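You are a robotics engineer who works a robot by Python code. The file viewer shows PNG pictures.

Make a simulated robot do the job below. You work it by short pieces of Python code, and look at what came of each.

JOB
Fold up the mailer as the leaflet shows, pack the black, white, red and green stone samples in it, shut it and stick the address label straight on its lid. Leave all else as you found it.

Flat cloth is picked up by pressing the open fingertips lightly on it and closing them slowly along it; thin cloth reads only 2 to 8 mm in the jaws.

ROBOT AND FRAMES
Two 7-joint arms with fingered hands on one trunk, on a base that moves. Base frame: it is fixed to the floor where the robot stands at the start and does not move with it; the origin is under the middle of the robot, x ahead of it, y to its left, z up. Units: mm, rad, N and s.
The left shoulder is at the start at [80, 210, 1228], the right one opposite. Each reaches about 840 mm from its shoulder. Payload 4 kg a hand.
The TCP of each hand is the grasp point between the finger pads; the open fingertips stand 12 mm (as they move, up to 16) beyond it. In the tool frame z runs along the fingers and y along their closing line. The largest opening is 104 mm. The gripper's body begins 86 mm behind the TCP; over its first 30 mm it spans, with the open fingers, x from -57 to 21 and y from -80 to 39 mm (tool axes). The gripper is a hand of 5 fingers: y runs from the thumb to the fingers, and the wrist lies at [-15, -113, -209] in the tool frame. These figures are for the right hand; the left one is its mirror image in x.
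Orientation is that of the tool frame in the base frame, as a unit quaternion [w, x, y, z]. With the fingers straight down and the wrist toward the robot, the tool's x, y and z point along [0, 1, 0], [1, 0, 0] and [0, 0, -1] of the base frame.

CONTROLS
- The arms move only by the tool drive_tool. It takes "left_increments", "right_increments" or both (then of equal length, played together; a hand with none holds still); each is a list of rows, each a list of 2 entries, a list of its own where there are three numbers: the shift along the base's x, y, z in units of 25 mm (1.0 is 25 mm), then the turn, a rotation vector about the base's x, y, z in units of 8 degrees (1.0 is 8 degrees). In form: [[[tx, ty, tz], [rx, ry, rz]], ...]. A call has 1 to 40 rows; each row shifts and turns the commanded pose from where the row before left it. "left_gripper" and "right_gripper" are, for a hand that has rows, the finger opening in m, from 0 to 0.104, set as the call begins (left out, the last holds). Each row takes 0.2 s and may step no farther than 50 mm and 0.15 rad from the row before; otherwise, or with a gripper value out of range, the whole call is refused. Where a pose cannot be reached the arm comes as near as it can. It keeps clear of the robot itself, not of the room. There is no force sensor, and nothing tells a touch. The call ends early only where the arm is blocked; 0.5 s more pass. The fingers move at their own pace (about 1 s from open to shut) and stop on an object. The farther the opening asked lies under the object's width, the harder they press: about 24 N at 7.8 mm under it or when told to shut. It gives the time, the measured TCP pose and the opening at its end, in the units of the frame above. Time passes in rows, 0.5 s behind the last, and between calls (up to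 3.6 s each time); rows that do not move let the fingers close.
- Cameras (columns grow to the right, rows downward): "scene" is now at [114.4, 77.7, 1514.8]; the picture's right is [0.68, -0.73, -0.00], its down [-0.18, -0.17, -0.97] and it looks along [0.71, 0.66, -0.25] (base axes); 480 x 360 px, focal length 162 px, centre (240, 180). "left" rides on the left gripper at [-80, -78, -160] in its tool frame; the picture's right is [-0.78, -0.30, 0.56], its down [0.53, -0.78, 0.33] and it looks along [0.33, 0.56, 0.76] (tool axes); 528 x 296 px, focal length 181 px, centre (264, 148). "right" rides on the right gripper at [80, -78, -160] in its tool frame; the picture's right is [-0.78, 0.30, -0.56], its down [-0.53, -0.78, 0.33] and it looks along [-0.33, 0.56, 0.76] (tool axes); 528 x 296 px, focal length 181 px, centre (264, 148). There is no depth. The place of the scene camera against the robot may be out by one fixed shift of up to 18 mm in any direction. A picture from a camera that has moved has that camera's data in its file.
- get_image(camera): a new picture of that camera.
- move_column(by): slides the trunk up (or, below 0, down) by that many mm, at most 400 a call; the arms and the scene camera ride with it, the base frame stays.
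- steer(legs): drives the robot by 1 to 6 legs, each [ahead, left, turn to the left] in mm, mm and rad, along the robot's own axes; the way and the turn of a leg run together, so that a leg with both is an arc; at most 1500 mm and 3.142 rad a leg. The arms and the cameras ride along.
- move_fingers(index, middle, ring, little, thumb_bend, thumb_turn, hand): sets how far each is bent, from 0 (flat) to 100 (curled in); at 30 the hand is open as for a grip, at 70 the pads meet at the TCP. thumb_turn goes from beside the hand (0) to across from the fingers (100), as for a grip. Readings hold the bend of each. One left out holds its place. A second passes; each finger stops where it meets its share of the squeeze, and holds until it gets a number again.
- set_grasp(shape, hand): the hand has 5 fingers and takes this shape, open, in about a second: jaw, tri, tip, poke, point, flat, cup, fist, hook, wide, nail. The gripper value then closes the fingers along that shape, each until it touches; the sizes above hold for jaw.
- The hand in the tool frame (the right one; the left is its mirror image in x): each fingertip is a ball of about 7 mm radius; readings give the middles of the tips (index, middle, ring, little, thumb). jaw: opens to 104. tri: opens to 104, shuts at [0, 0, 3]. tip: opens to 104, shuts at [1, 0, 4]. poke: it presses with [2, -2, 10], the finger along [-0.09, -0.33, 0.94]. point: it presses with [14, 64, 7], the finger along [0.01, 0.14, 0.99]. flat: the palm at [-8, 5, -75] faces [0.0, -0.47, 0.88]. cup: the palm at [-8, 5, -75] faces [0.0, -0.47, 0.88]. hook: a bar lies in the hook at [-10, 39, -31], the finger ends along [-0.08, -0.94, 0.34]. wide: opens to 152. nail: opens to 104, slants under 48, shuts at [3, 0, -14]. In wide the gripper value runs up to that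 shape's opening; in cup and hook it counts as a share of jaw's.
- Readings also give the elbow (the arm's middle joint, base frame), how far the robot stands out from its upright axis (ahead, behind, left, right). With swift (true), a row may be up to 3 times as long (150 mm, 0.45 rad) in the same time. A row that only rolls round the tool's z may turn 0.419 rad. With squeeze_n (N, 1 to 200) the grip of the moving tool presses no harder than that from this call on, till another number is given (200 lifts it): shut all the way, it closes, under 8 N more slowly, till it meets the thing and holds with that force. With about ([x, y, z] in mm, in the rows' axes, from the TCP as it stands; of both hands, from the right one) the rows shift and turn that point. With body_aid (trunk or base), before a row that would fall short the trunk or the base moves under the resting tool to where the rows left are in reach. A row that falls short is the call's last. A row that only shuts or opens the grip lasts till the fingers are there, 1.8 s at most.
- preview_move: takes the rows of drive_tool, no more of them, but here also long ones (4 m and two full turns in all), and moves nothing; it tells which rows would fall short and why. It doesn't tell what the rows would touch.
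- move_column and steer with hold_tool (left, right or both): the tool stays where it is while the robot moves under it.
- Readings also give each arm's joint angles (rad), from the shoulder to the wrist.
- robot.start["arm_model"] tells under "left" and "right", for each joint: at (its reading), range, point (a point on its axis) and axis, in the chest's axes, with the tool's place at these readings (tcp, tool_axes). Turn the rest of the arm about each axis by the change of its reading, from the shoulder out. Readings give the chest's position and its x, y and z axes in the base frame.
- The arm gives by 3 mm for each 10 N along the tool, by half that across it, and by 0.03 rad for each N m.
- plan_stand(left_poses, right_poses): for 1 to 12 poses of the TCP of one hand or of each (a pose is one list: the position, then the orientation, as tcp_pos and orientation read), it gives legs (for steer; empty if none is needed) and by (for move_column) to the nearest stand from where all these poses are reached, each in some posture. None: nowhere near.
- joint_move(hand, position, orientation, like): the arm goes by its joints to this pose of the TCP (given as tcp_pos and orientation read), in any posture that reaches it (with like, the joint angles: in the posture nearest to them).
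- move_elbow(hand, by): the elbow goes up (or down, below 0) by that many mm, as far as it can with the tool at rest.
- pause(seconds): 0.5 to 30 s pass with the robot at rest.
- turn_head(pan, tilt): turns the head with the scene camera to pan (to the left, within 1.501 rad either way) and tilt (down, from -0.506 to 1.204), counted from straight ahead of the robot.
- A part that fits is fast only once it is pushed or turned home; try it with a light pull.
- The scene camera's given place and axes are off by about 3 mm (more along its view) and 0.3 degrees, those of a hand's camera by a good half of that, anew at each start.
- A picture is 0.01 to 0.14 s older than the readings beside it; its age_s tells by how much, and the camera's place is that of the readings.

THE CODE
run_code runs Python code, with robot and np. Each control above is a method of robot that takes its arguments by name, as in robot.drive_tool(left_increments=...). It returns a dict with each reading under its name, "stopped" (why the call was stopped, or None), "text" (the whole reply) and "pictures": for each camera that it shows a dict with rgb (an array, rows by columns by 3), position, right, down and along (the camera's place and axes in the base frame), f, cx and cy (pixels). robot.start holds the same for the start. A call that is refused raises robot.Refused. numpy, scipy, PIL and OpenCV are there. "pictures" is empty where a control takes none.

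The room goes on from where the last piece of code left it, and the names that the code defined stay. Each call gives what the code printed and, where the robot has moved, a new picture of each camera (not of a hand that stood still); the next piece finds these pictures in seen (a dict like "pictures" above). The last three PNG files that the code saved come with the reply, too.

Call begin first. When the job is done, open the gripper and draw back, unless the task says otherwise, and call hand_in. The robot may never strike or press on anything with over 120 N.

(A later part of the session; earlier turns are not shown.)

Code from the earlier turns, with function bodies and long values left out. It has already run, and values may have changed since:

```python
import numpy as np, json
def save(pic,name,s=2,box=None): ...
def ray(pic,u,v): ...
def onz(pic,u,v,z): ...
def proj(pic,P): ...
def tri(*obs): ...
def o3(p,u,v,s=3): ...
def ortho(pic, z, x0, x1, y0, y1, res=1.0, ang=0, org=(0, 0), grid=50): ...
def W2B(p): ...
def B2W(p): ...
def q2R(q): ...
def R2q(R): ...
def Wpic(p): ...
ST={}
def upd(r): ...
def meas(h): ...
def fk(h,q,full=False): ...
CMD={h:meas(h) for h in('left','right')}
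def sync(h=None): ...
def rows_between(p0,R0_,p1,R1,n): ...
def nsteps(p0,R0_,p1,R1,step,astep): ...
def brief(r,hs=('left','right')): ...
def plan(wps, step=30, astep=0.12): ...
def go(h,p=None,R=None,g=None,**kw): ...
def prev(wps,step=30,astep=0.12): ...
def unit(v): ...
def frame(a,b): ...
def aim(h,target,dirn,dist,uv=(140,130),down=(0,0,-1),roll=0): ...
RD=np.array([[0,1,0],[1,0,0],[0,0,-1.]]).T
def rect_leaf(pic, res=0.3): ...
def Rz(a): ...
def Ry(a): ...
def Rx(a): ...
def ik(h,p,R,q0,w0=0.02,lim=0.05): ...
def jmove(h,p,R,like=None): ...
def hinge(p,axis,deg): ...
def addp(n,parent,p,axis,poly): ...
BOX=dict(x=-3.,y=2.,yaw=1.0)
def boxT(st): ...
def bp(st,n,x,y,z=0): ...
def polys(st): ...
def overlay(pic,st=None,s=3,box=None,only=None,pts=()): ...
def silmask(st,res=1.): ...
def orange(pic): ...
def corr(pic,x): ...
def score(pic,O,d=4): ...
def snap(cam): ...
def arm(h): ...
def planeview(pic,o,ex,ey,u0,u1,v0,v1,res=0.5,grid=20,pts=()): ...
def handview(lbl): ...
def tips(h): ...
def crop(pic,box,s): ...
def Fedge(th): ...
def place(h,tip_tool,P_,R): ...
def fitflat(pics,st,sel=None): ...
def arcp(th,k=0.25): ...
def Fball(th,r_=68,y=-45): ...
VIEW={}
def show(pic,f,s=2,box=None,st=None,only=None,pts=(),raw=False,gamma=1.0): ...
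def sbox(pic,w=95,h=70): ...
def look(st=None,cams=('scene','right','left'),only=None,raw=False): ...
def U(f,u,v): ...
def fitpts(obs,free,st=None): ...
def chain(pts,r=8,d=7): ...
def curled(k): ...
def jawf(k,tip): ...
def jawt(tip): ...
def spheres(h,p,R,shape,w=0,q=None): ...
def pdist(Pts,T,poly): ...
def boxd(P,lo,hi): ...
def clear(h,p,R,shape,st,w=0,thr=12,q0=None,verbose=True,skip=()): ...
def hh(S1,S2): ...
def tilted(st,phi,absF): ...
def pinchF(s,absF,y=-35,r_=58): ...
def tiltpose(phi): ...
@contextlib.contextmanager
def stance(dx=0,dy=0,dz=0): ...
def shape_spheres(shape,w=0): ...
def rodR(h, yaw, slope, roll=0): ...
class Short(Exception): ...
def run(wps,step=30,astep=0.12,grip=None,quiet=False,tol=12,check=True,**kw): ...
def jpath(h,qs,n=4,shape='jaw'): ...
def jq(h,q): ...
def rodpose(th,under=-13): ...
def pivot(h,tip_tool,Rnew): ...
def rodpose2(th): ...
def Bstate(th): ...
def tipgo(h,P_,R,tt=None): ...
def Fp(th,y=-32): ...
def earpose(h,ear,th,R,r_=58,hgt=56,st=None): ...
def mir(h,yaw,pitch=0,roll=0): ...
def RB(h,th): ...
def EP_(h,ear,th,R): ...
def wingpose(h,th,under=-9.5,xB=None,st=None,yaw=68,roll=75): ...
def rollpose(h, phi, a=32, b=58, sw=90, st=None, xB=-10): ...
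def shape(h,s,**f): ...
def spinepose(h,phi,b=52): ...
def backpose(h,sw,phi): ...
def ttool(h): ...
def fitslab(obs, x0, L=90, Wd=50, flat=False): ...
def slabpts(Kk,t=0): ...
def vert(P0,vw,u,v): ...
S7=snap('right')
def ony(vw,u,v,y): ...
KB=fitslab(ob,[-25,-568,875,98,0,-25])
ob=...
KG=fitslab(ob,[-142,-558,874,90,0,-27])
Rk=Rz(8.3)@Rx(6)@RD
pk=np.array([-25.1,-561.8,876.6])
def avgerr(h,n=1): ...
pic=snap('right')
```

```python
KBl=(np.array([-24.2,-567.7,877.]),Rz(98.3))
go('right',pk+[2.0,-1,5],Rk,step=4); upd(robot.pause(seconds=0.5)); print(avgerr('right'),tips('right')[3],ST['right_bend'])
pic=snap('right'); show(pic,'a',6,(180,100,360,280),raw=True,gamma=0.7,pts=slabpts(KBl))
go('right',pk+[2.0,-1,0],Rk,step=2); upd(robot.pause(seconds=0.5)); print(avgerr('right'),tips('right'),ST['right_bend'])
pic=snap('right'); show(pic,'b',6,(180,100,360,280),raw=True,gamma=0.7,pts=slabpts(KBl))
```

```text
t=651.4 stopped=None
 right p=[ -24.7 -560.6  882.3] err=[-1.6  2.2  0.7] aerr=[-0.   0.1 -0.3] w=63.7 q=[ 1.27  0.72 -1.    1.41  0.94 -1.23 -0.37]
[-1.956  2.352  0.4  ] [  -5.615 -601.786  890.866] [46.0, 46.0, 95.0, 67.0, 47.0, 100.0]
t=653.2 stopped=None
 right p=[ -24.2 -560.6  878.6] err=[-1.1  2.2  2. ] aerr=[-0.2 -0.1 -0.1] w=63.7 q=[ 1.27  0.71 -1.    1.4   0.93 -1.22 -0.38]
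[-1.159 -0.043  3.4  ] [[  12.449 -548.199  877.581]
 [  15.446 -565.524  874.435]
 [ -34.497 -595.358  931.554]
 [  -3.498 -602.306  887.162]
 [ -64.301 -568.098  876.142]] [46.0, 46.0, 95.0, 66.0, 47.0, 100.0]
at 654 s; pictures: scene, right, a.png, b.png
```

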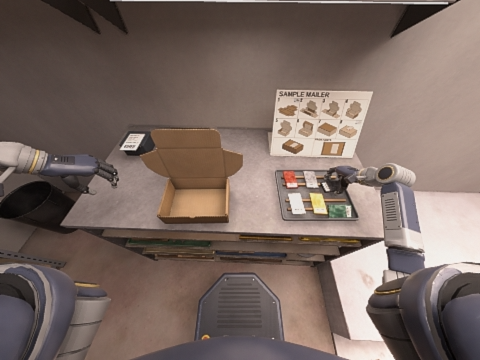

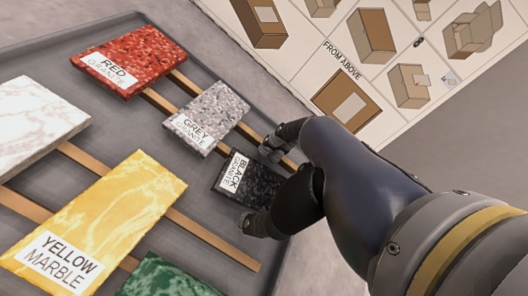

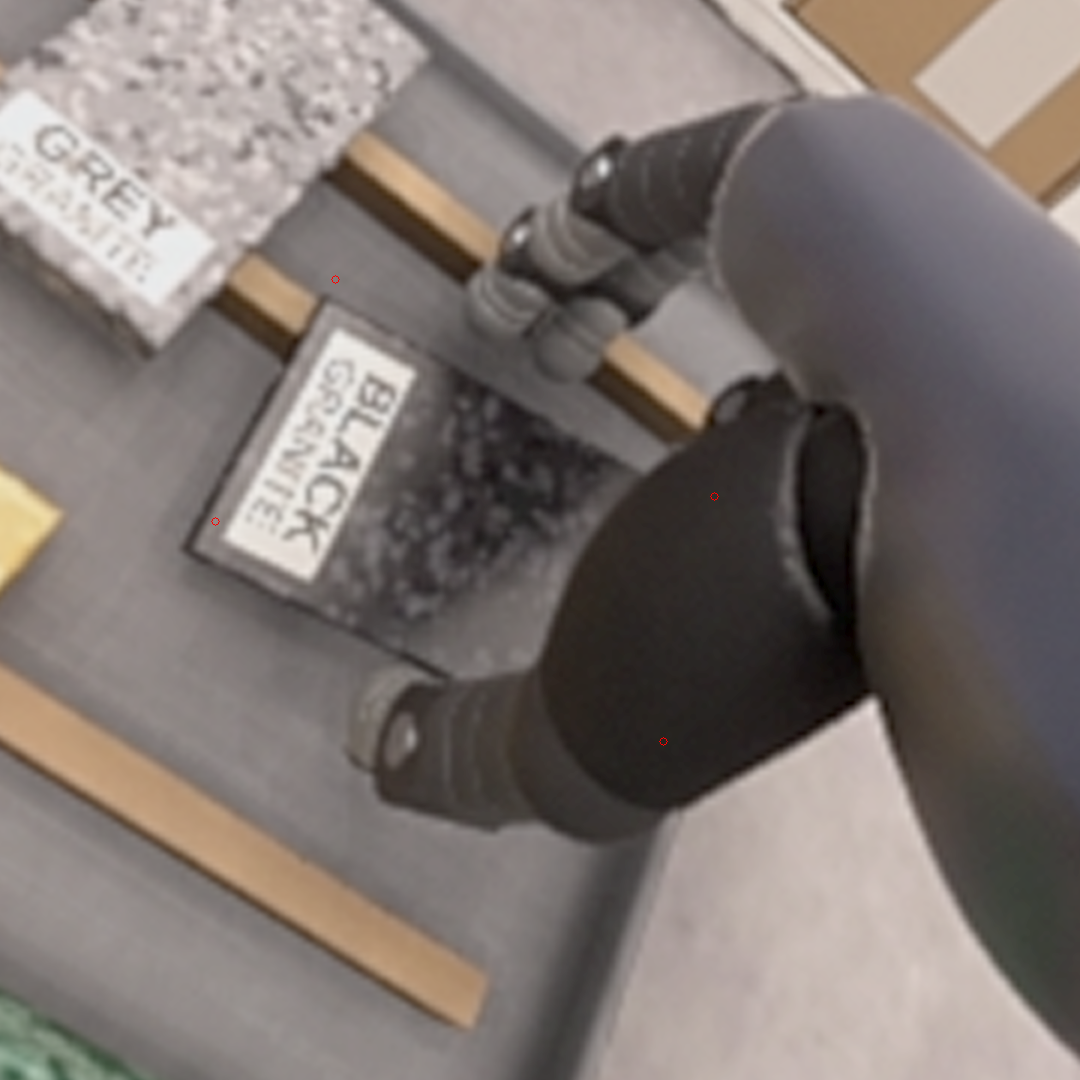

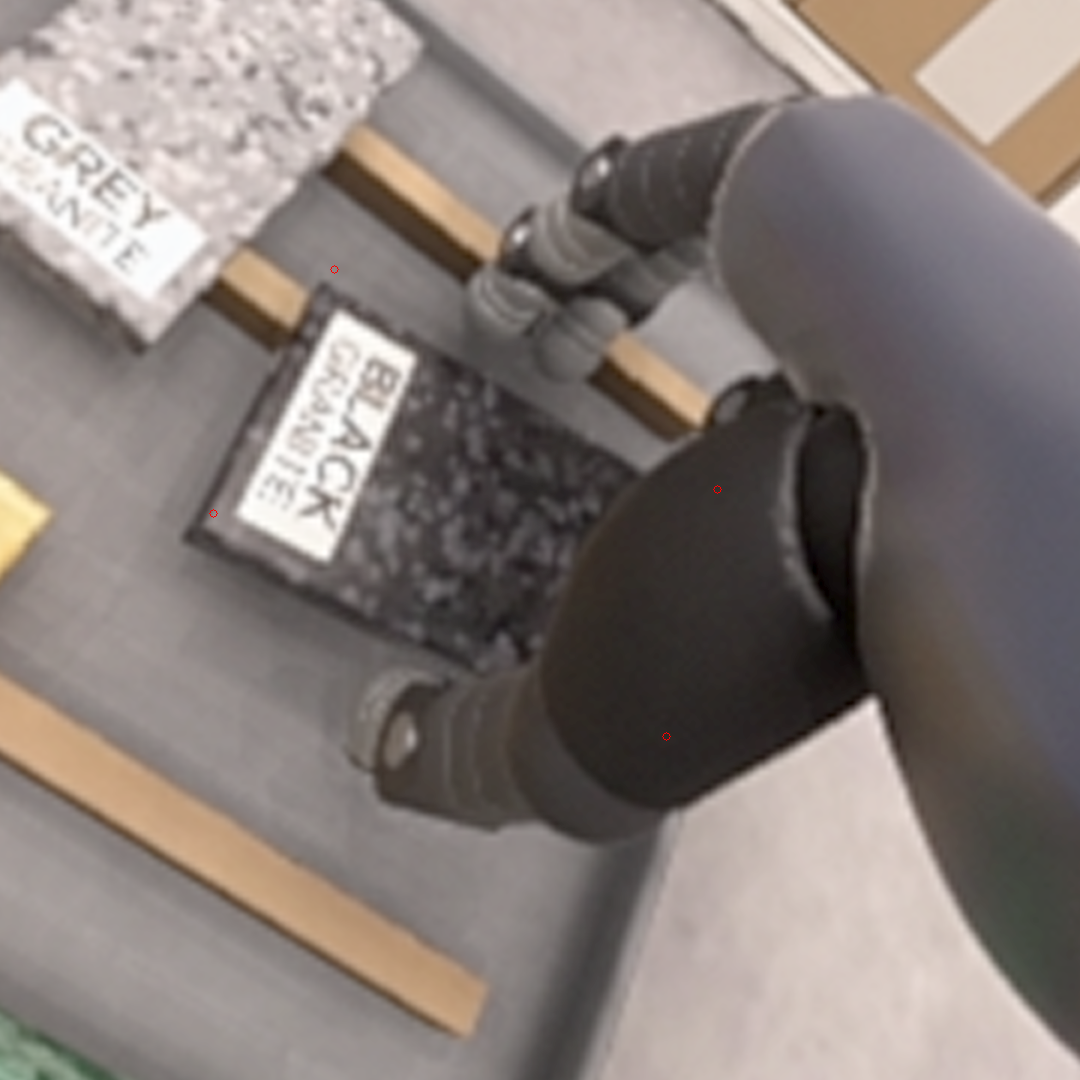

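```python
lt=ttool('right')[3]
p,R=pivot('right',lt,Rz(8.3)@Rx(3)@RD)
go('right',p+[0,0,0.3],R,step=2,astep=0.03); upd(robot.pause(seconds=0.5)); print(tips('right'))
upd(robot.move_fingers(hand='right',index=62,middle=62,thumb_bend=62)); upd(robot.pause(seconds=1.5)); print(ST['right_bend'],ttool('right'),tips('right'))
pic=snap('right'); show(pic,'b',6,(180,100,360,280),raw=True,gamma=0.7,pts=slabpts(KBl))
```

```text
t=654.6 stopped=None
 right p=[ -25.4 -561.6  874.5] err=[-2.3  1.6 -0.2] aerr=[-0.4 -0.3 -0.1] w=63.7 q=[ 1.28  0.7  -1.03  1.44  0.87 -1.2  -0.37]
[[  13.891 -546.226  875.183]
 [  16.974 -563.685  873.008]
 [ -33.332 -590.568  931.261]
 [  -5.039 -600.092  888.556]
 [ -62.775 -566.477  874.213]]
[51.0, 51.0, 95.0, 68.0, 57.0, 100.0] [[  7.   30.9   4.9]
 [-11.5  30.8   7.3]
 [-25.5 -14.5 -54.4]
 [-42.8  13.  -14. ]
 [ -2.9 -29.8   4.4]] [[   5.622 -550.252  872.211]
 [   8.127 -568.434  868.871]
 [ -34.592 -591.82   929.56 ]
 [  -5.025 -602.979  888.463]
 [ -53.072 -568.628  871.915]]
at 658 s; pictures: scene, right, b.png
```

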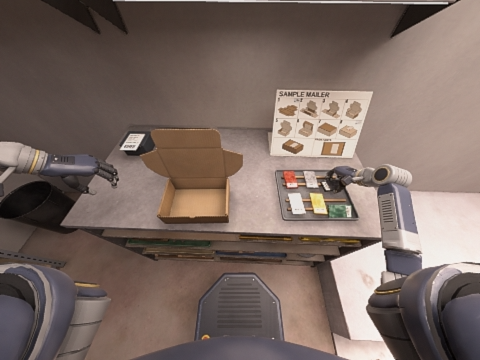

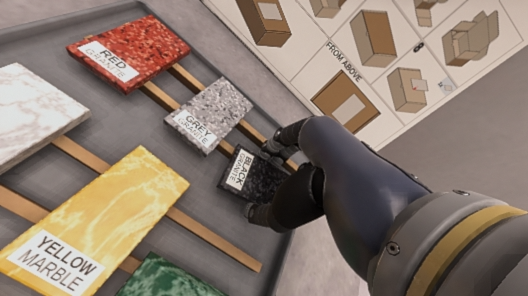

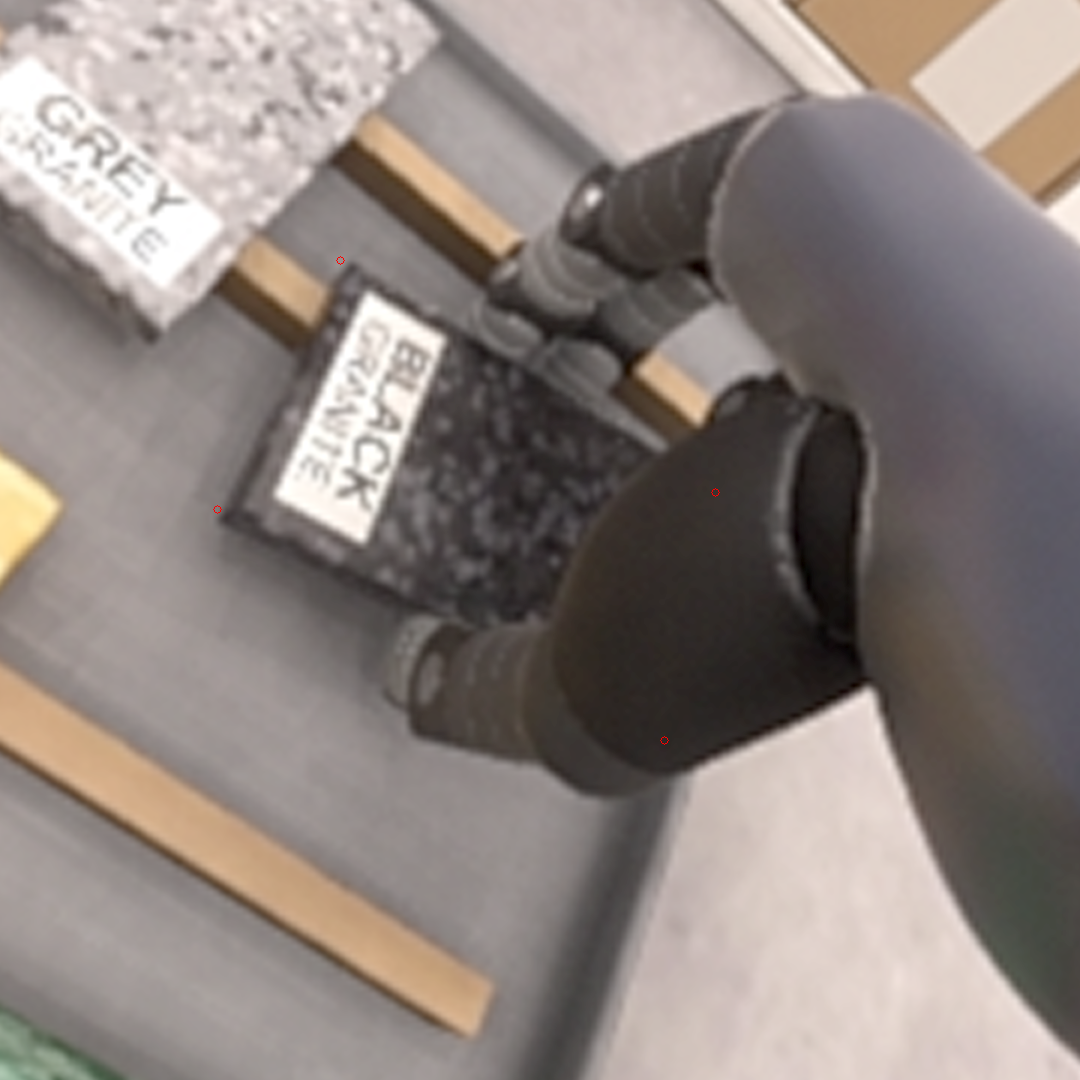

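```python
upd(robot.move_fingers(hand='right',little=90)); upd(robot.pause(seconds=1.0)); print(ST['right_bend'])
go('right',CMD['right'][0]+[0,0,25],Rz(8.3)@RD,step=6); upd(robot.pause(seconds=0.5)); print(ttool('right'))
pic=snap('right'); show(pic,'a',6,(180,100,360,280),raw=True,gamma=0.7)
```

```text
[51.0, 51.0, 95.0, 82.0, 57.0, 100.0]
t=661.4 stopped=None
 right p=[ -23.9 -561.1  899.2] err=[-0.8  2.1 -0.5] aerr=[ 0.1 -0.1 -0.2] w=45.4 q=[ 1.27  0.72 -1.02  1.51  0.83 -1.25 -0.31]
[[  6.5  30.8   6.4]
 [-11.5  30.8   7.3]
 [-25.4 -14.7 -54.5]
 [-32.8 -12.9 -29. ]
 [ -3.9 -28.1   3.9]]
at 662 s; pictures: scene, right, a.png
```

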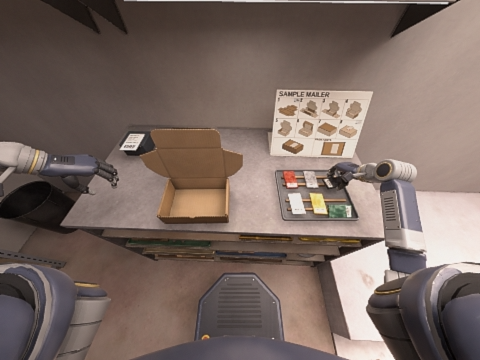

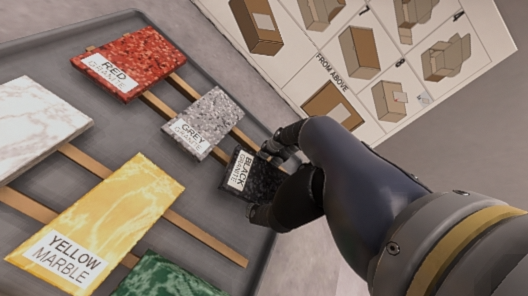

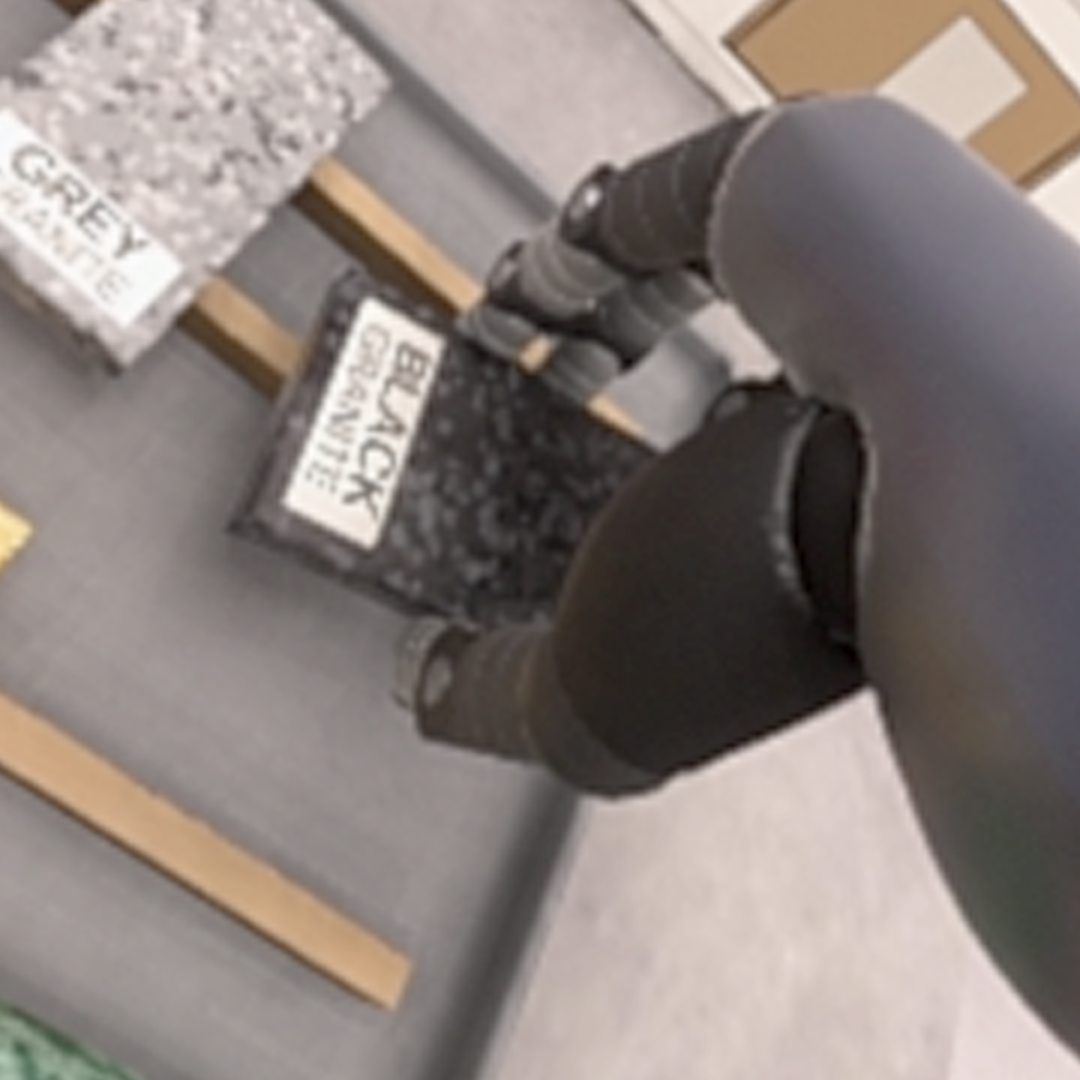

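```python
Rp=Rz(90)@RD
pp=bp(BOX,'base',-3,42,0)
for z in (15,60,140): clear('right',pp+[0,0,z],Rp,'tri',BOX,w=55)
run({'right':[(np.array([-40,-540,960.]),Rz(12)@RD),(np.array([-120,-340,990.]),Rz(60)@RD),(np.array([-125,-150,990.]),Rp),(pp+[-5,0,140],Rp)]},step=22,astep=0.07)
print(ttool('right')[[0,1,4]])
go('right',pp+[0,0,30],Rp,step=15); upd(robot.pause(seconds=0.5)); print(avgerr('right'),ttool('right')[[0,1,4]])
P=look(BOX)
```

```text
right [-107.   48.  866.] q [-0.22  0.94 -1.09  1.04  1.13 -1.03 -0.58]  base 4@[6, 34, 4] | table 6@[6, 34, 4]
right [-107.   48.  911.] q [-0.2   1.01 -1.08  1.11  1.15 -1.12 -0.5 ]  
right [-107.   48.  991.] q [-0.2   1.15 -1.03  1.18  1.2  -1.26 -0.4 ]  
t=669.5 stopped=None
 right p=[-114.4   48.1  989.8] err=[-2.4  0.1 -1.2] aerr=[-0.1  0.1  0.1] w=45.4 q=[-0.18  1.16 -1.08  1.23  1.23 -1.24 -0.36]
[[  8.2  31.6   6.5]
 [-12.1  31.4   7.1]
 [ -4.5 -27.8   2.6]]
t=671.6 stopped=None
 right p=[-107.4   49.4  881.8] err=[-0.4  1.4  0.8] aerr=[-0.1  0.1  0.1] w=45.4 q=[-0.18  0.99 -1.14  1.09  1.18 -1.04 -0.53]
[-0.254  1.45   0.6  ] [[  8.2  31.6   6.5]
 [-12.1  31.4   7.1]
 [ -4.5 -27.8   2.6]]
at 672 s; pictures: scene, right, a.png, b.png, c.png
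```

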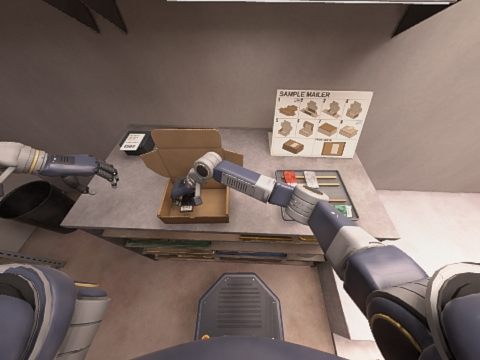

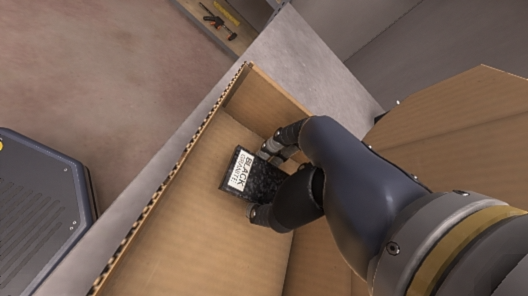

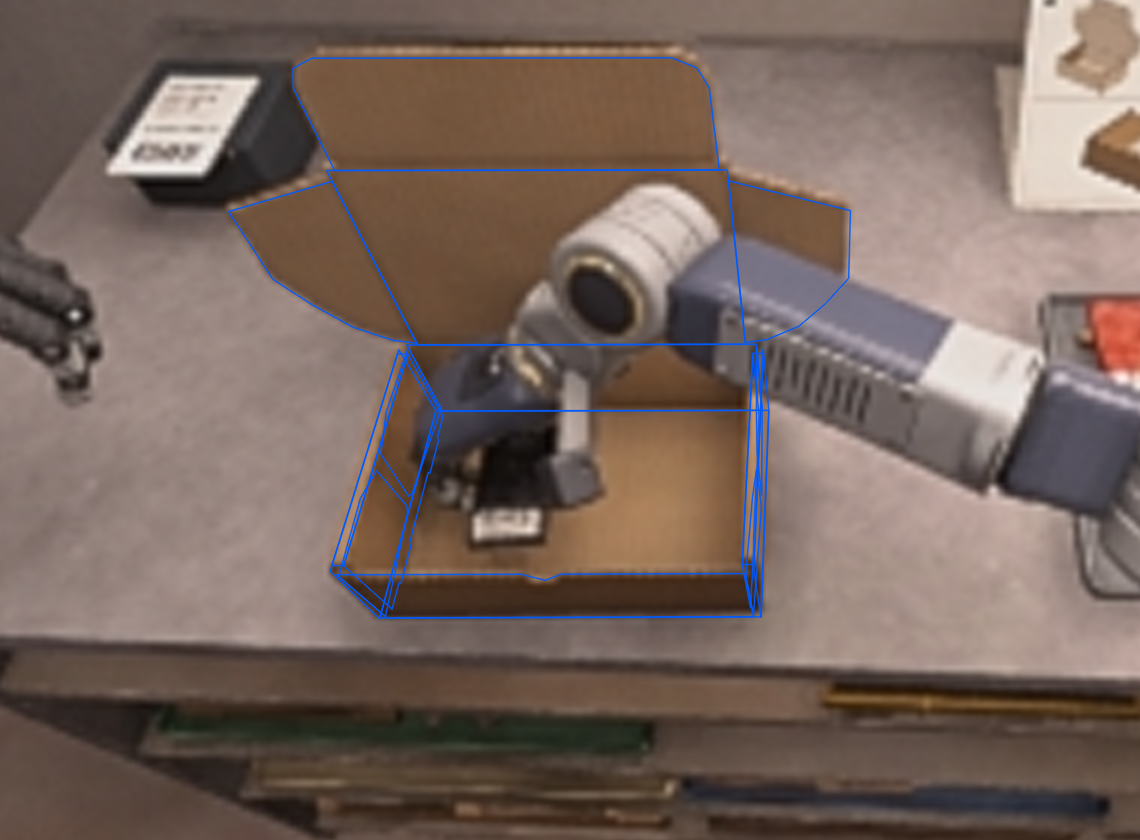

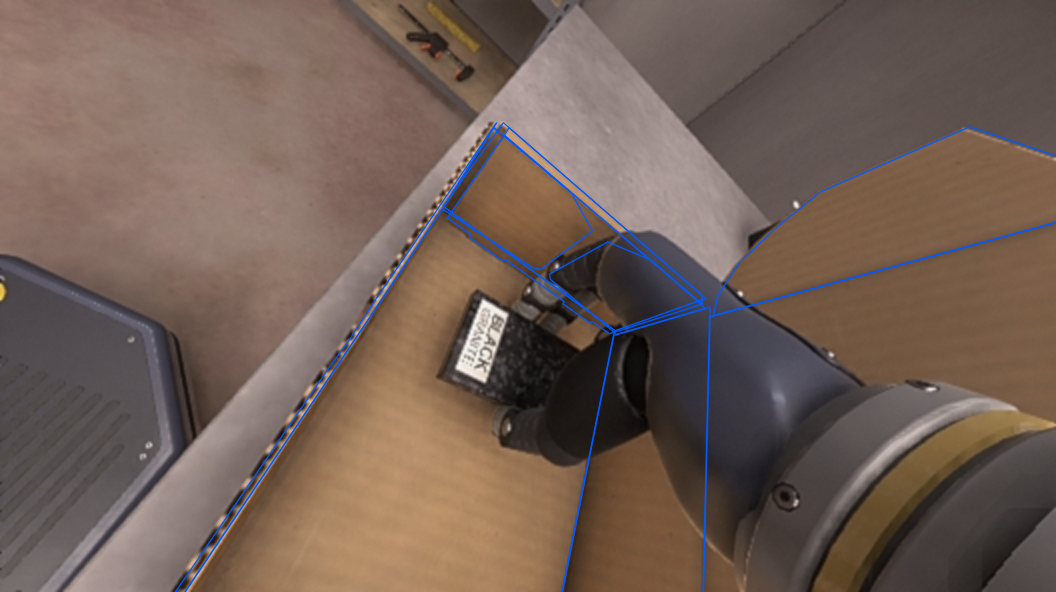

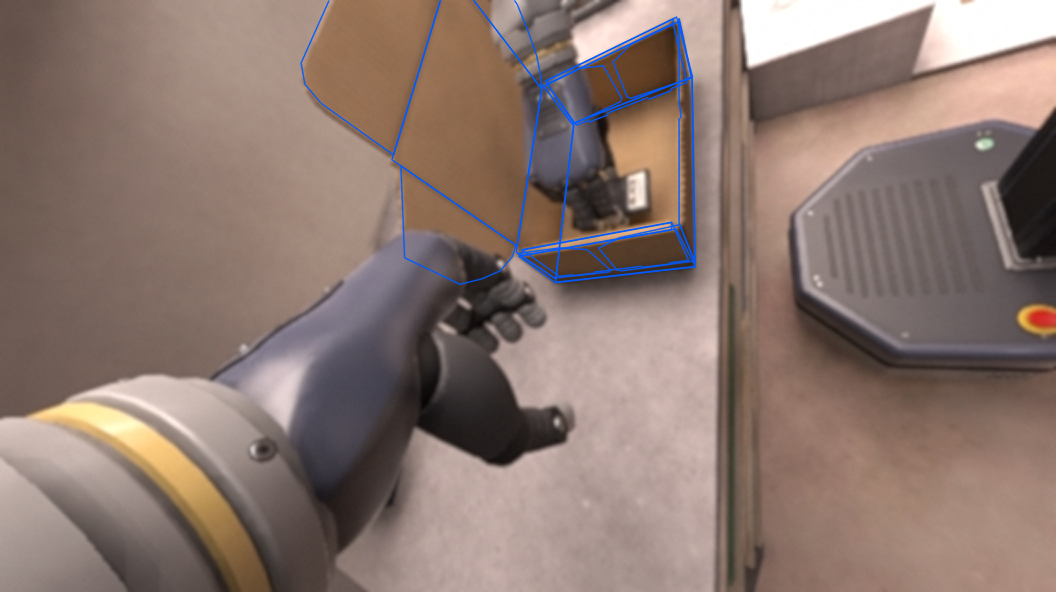

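```python
Rq=Rx(3.7)@Rp
go('right',pp+[0,0,18],Rq,step=5)
go('right',pp+[0,0,12.5],Rq,step=2); upd(robot.pause(seconds=0.5)); print(avgerr('right'),tips('right')[[0,1,4]])
for b in (52,50,47):
    upd(robot.move_fingers(hand='right',index=b,middle=b,thumb_bend=b+2)); print(ST['right_bend'],ST['right_grip_width'])
upd(robot.pause(seconds=0.5))
pic=snap('right'); show(pic,'a',6,(180,100,360,280),raw=True,gamma=0.7)
go('right',pp+[0,0,45],Rp,step=8); go('right',pp+[-15,0,140],Rp,step=20)
pic=snap('right'); show(pic,'b',2,None,BOX); PB1=pic
```

```text
t=673.1 stopped=None
 right p=[-107.7   48.3  872. ] err=[-0.7  0.3  3. ] aerr=[-0.  -0.1 -0.2] w=45.4 q=[-0.15  0.94 -1.16  1.1   1.19 -0.97 -0.58]
t=674.2 stopped=None
 right p=[-108.7   49.   866.7] err=[-1.7  1.   3.2] aerr=[-0.4 -0.1 -0.2] w=45.4 q=[-0.15  0.94 -1.16  1.09  1.19 -0.96 -0.58]
[-1.719  1.021  3.2  ] [[-116.777   80.98   862.038]
 [ -96.477   80.73   861.461]
 [-104.327   21.401  862.492]]
[52.0, 53.0, 95.0, 89.0, 42.0, 100.0] 51.6
[50.0, 51.0, 95.0, 90.0, 50.0, 100.0] 50.8
[47.0, 47.0, 95.0, 90.0, 50.0, 100.0] 51.5
t=680.5 stopped=None
 right p=[-108.9   49.7  895.3] err=[-1.9  1.7 -0.7] aerr=[ 0.2  0.1 -0.2] w=57.4 q=[-0.18  1.01 -1.15  1.12  1.18 -1.06 -0.49]
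t=681.9 stopped=None
 right p=[-123.8   51.   991.5] err=[-1.8  3.   0.5] aerr=[ 0.2  0.1 -0.2] w=57.4 q=[-0.17  1.16 -1.09  1.26  1.21 -1.23 -0.33]
at 682 s; pictures: scene, right, a.png, b.png
```

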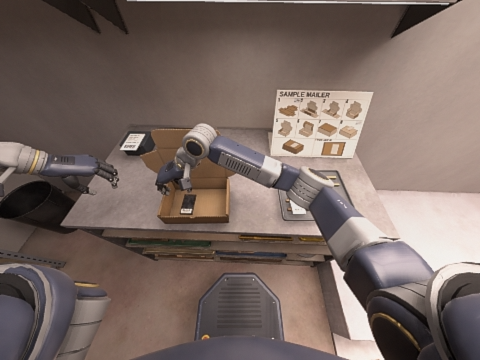

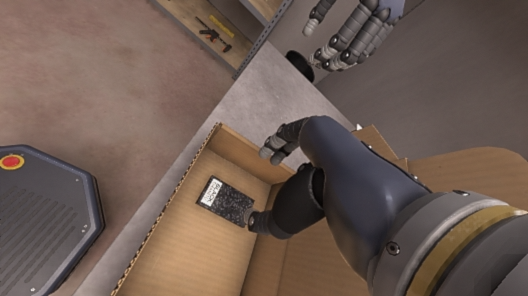

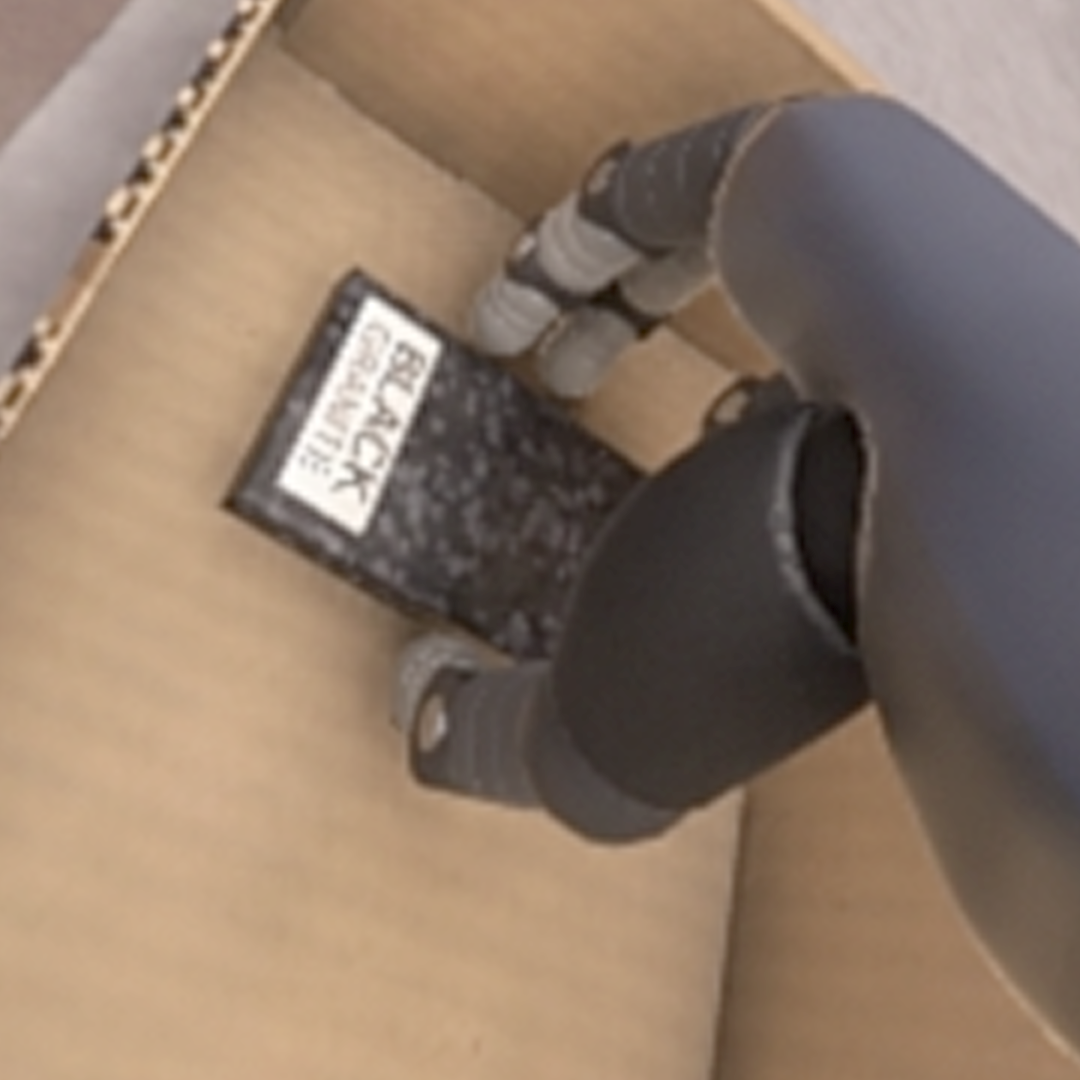

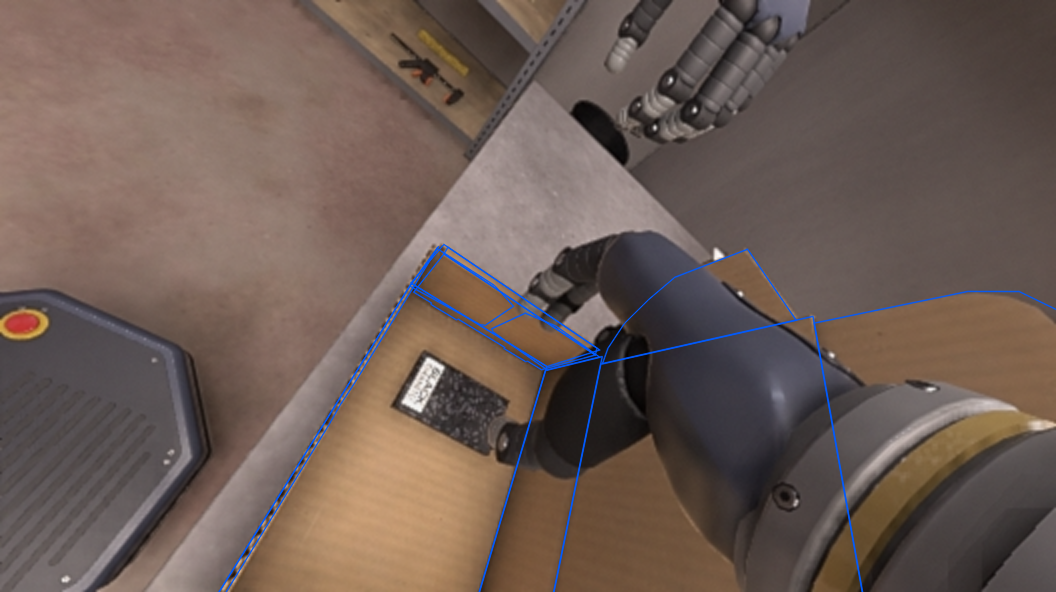

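```python
for uv in [(425,352),(392,405),(508,402)]: print(np.round(onz(PB1,uv[0]/2,uv[1]/2,861),1))
Rg=Rz(0.3)@Rx(7)@RD; pg=np.array([-139.5,-552.,880.3])
run({'right':[(np.array([-125,-150,990.]),Rp),(np.array([-130,-380,990.]),Rz(50)@RD),(pg+[0,0,70],Rg)]},step=30,astep=0.1,grip={'right':60})
upd(robot.move_fingers(hand='right',ring=95,little=66)); upd(robot.pause(seconds=4.0)); print(ST['right_bend'],ttool('right'))
go('right',pg+[0,0,22],Rg,step=12); upd(robot.pause(seconds=0.5)); print(avgerr('right'),tips('right'))
S8=snap('right'); show(S8,'a',6,(180,100,360,280),raw=True,gamma=0.7,pts=slabpts(KG))
```

```text
[-145.7   77.2  861. ]
[-149.2   29.2  861. ]
[-58.1  73.7 861. ]
t=687.2 stopped=None
 right p=[-142.2 -551.3  951.7] err=[-2.7  0.7  1.4] aerr=[ 0.   0.  -0.4] w=60.8 q=[ 1.64  0.53 -1.    1.93  0.87 -1.58 -0.25]
[47.0, 47.0, 95.0, 65.0, 46.0, 100.0] [[  9.1  37.6   3.5]
 [ -9.   37.5   4.3]
 [-23.9 -14.6 -53.2]
 [-43.2  15.  -11.4]
 [  0.9 -38.    3.3]]
t=693.6 stopped=None
 right p=[-142.6 -551.3  902.5] err=[-3.1  0.7  0.2] aerr=[-0.1 -0.  -0.2] w=59.9 q=[ 1.61  0.34 -0.92  1.87  0.73 -1.54 -0.43]
[-2.899  1.463  1.8  ] [[-104.812 -541.023  901.752]
 [-104.882 -558.893  898.768]
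 [-156.986 -580.72   954.008]
 [-127.335 -594.776  910.2  ]
 [-180.399 -549.302  900.907]]
at 694 s; pictures: scene, right, a.png
```

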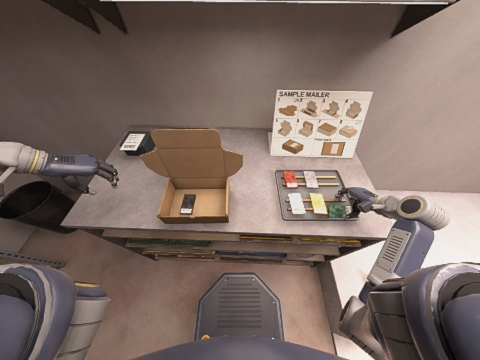

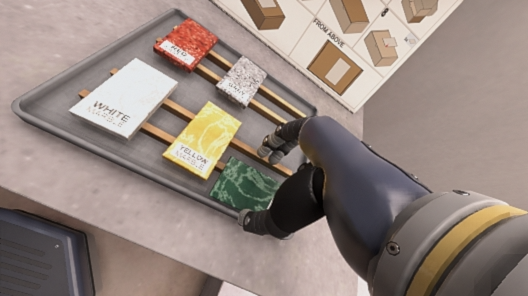

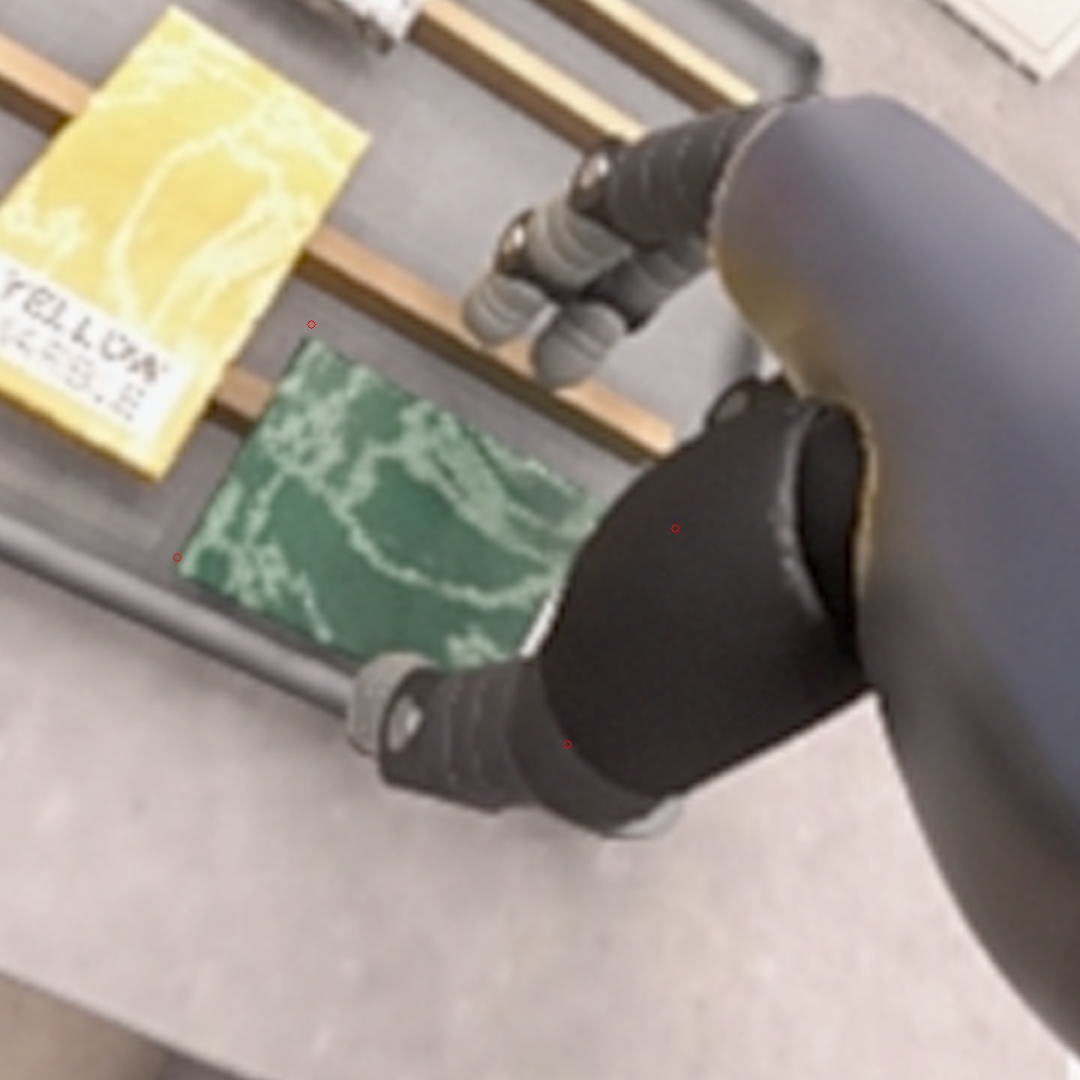

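```python
Rg=Rz(0.3)@Rx(5.5)@RD; pg=np.array([-137.,-552.8,880.])
KGl=(np.array([-139.5,-558,878.]),Rz(90.3))
go('right',pg+[0,0,5],Rg,step=4); upd(robot.pause(seconds=0.5)); print(avgerr('right'),tips('right')[3:])
pic=snap('right'); show(pic,'a',6,(180,100,360,280),raw=True,gamma=0.7,pts=slabpts(KGl))
go('right',pg+[0,0,-2],Rg,step=2); upd(robot.pause(seconds=0.5)); print(avgerr('right'),tips('right'),ST['right_bend'])
pic=snap('right'); show(pic,'b',6,(180,100,360,280),raw=True,gamma=0.7,pts=slabpts(KGl))
```

```text
t=695.5 stopped=None
 right p=[-139.3 -552.4  885.4] err=[-2.3  0.4  0.4] aerr=[-0.1  0.2 -0.1] w=59.9 q=[ 1.56  0.28 -0.86  1.85  0.66 -1.52 -0.5 ]
[-2.26   0.471  0.5  ] [[-123.525 -595.493  894.142]
 [-177.268 -551.23   882.355]]
t=697.0 stopped=None
 right p=[-138.4 -551.5  879.7] err=[-1.4  1.3  1.7] aerr=[-0.4 -0.1 -0.1] w=59.9 q=[ 1.56  0.26 -0.86  1.84  0.65 -1.5  -0.52]
[-1.198  1.321  1.3  ] [[-100.618 -542.001  876.71 ]
 [-100.664 -559.957  874.293]
 [-152.832 -580.085  930.115]
 [-122.495 -596.226  887.256]
 [-176.194 -550.389  876.011]] [47.0, 47.0, 95.0, 66.0, 46.0, 100.0]
at 698 s; pictures: scene, right, a.png, b.png
```

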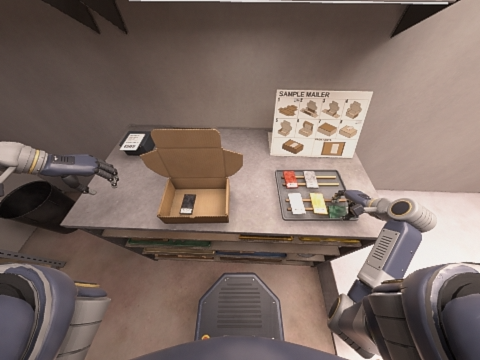

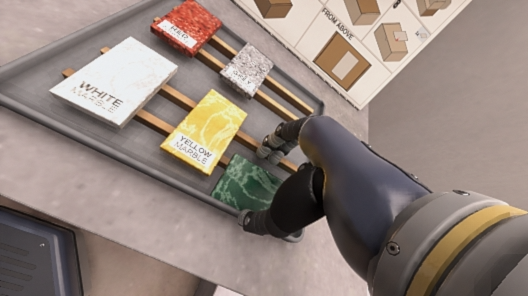

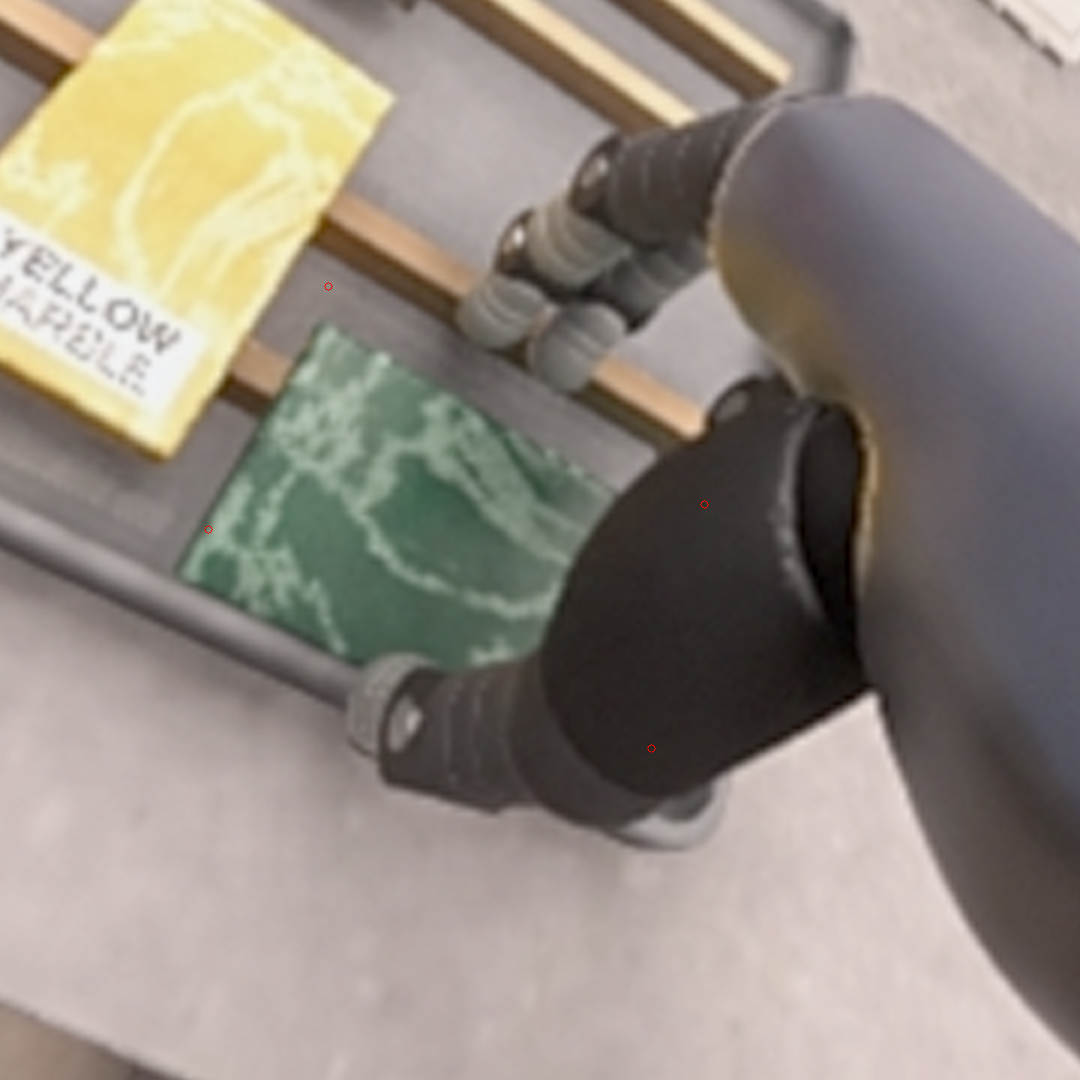

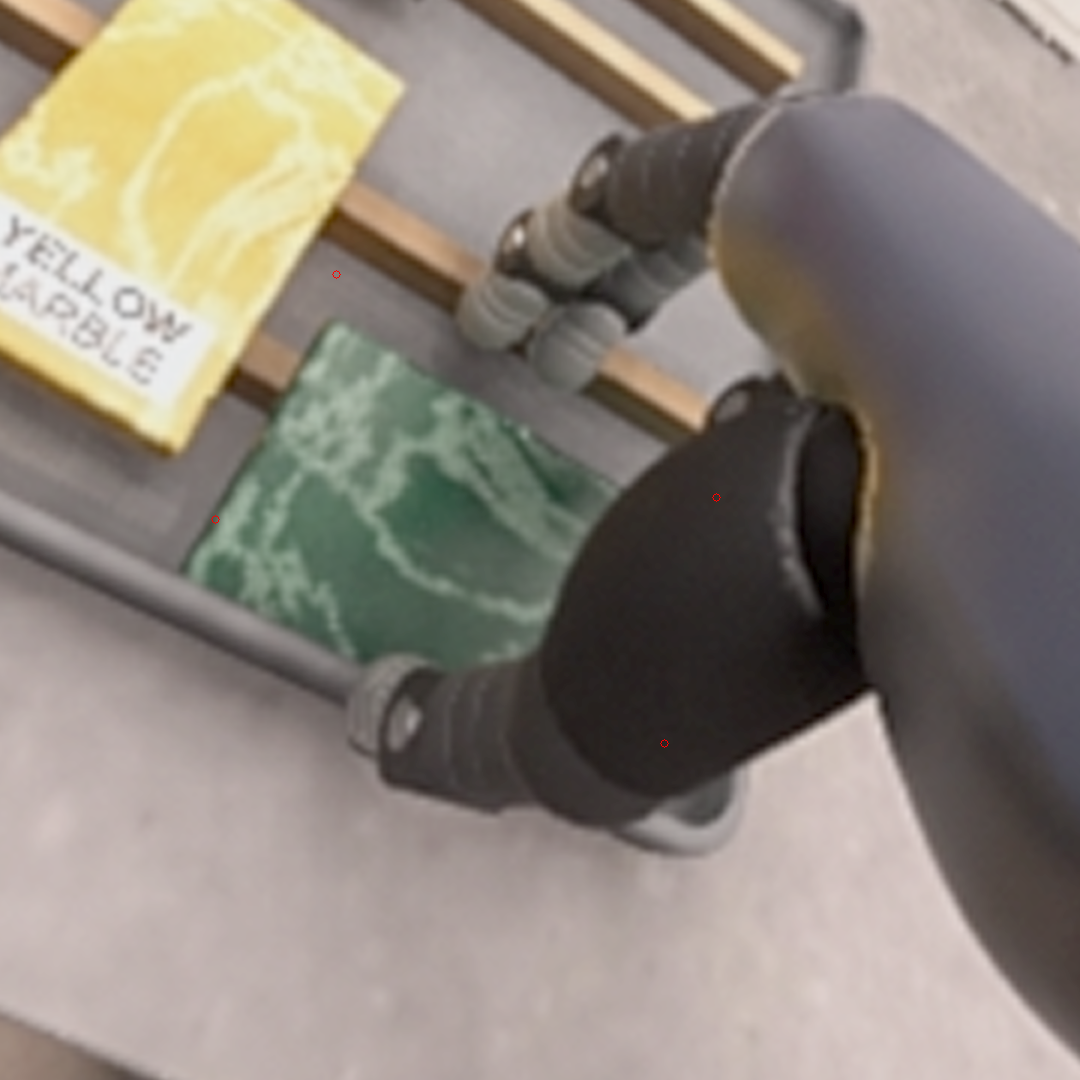

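```python
S9=pic
show(S9,'a',6,(180,100,360,280),raw=True,gamma=0.7,pts=slabpts(KG)[:2]+[np.array([-67.4,-506.9,878.6]),np.array([-156.9,-500.5,878.6])])
VIEW['k']=(S8,(180,100,360,280),6); VIEW['l']=(S9,(180,100,360,280),6)
for vw,uv in [('k',(312,338)),('l',(340,320)),('k',(176,572)),('l',(186,574))]: print(vw,ony(vw,*uv,-513))
for vw,uv in [('k',(372,137)),('l',(406,85)),('k',(165,475)),('l',(180,447))]: print(vw,np.round(onz(*U(vw,*uv),878),1))
print(tri(U('k',312,338),U('d',588,478),U('e',511,606),U('j',106,727)),tri(U('k',176,572),U('d',402,420),U('e',363,713)))
s=snap('scene'); show(s,'b',12,(300,180,380,230),raw=True)
```

```text
k [-128.4 -513.   895.9]
l [-135.6 -513.   901.1]
k [-169.3 -513.   870. ]
l [-173.8 -513.   876.6]
k [ -67.2 -507.3  878. ]
l [ -66.9 -508.1  878. ]
k [-157.  -502.6  878. ]
l [-157.  -502.9  878. ]
(array([-121.423, -513.505,  885.69 ]), [array([-0.1, -1.5]), array([-1.5,  1.1]), array([-0.2,  0.4]), array([-1.7, -0.9])]) (array([-165.437, -512.964,  859.911]), [array([-0.4, -1.5]), array([-0.6,  0.3]), array([-0.3,  0.8])])
at 698 s; pictures: a.png, b.png
```

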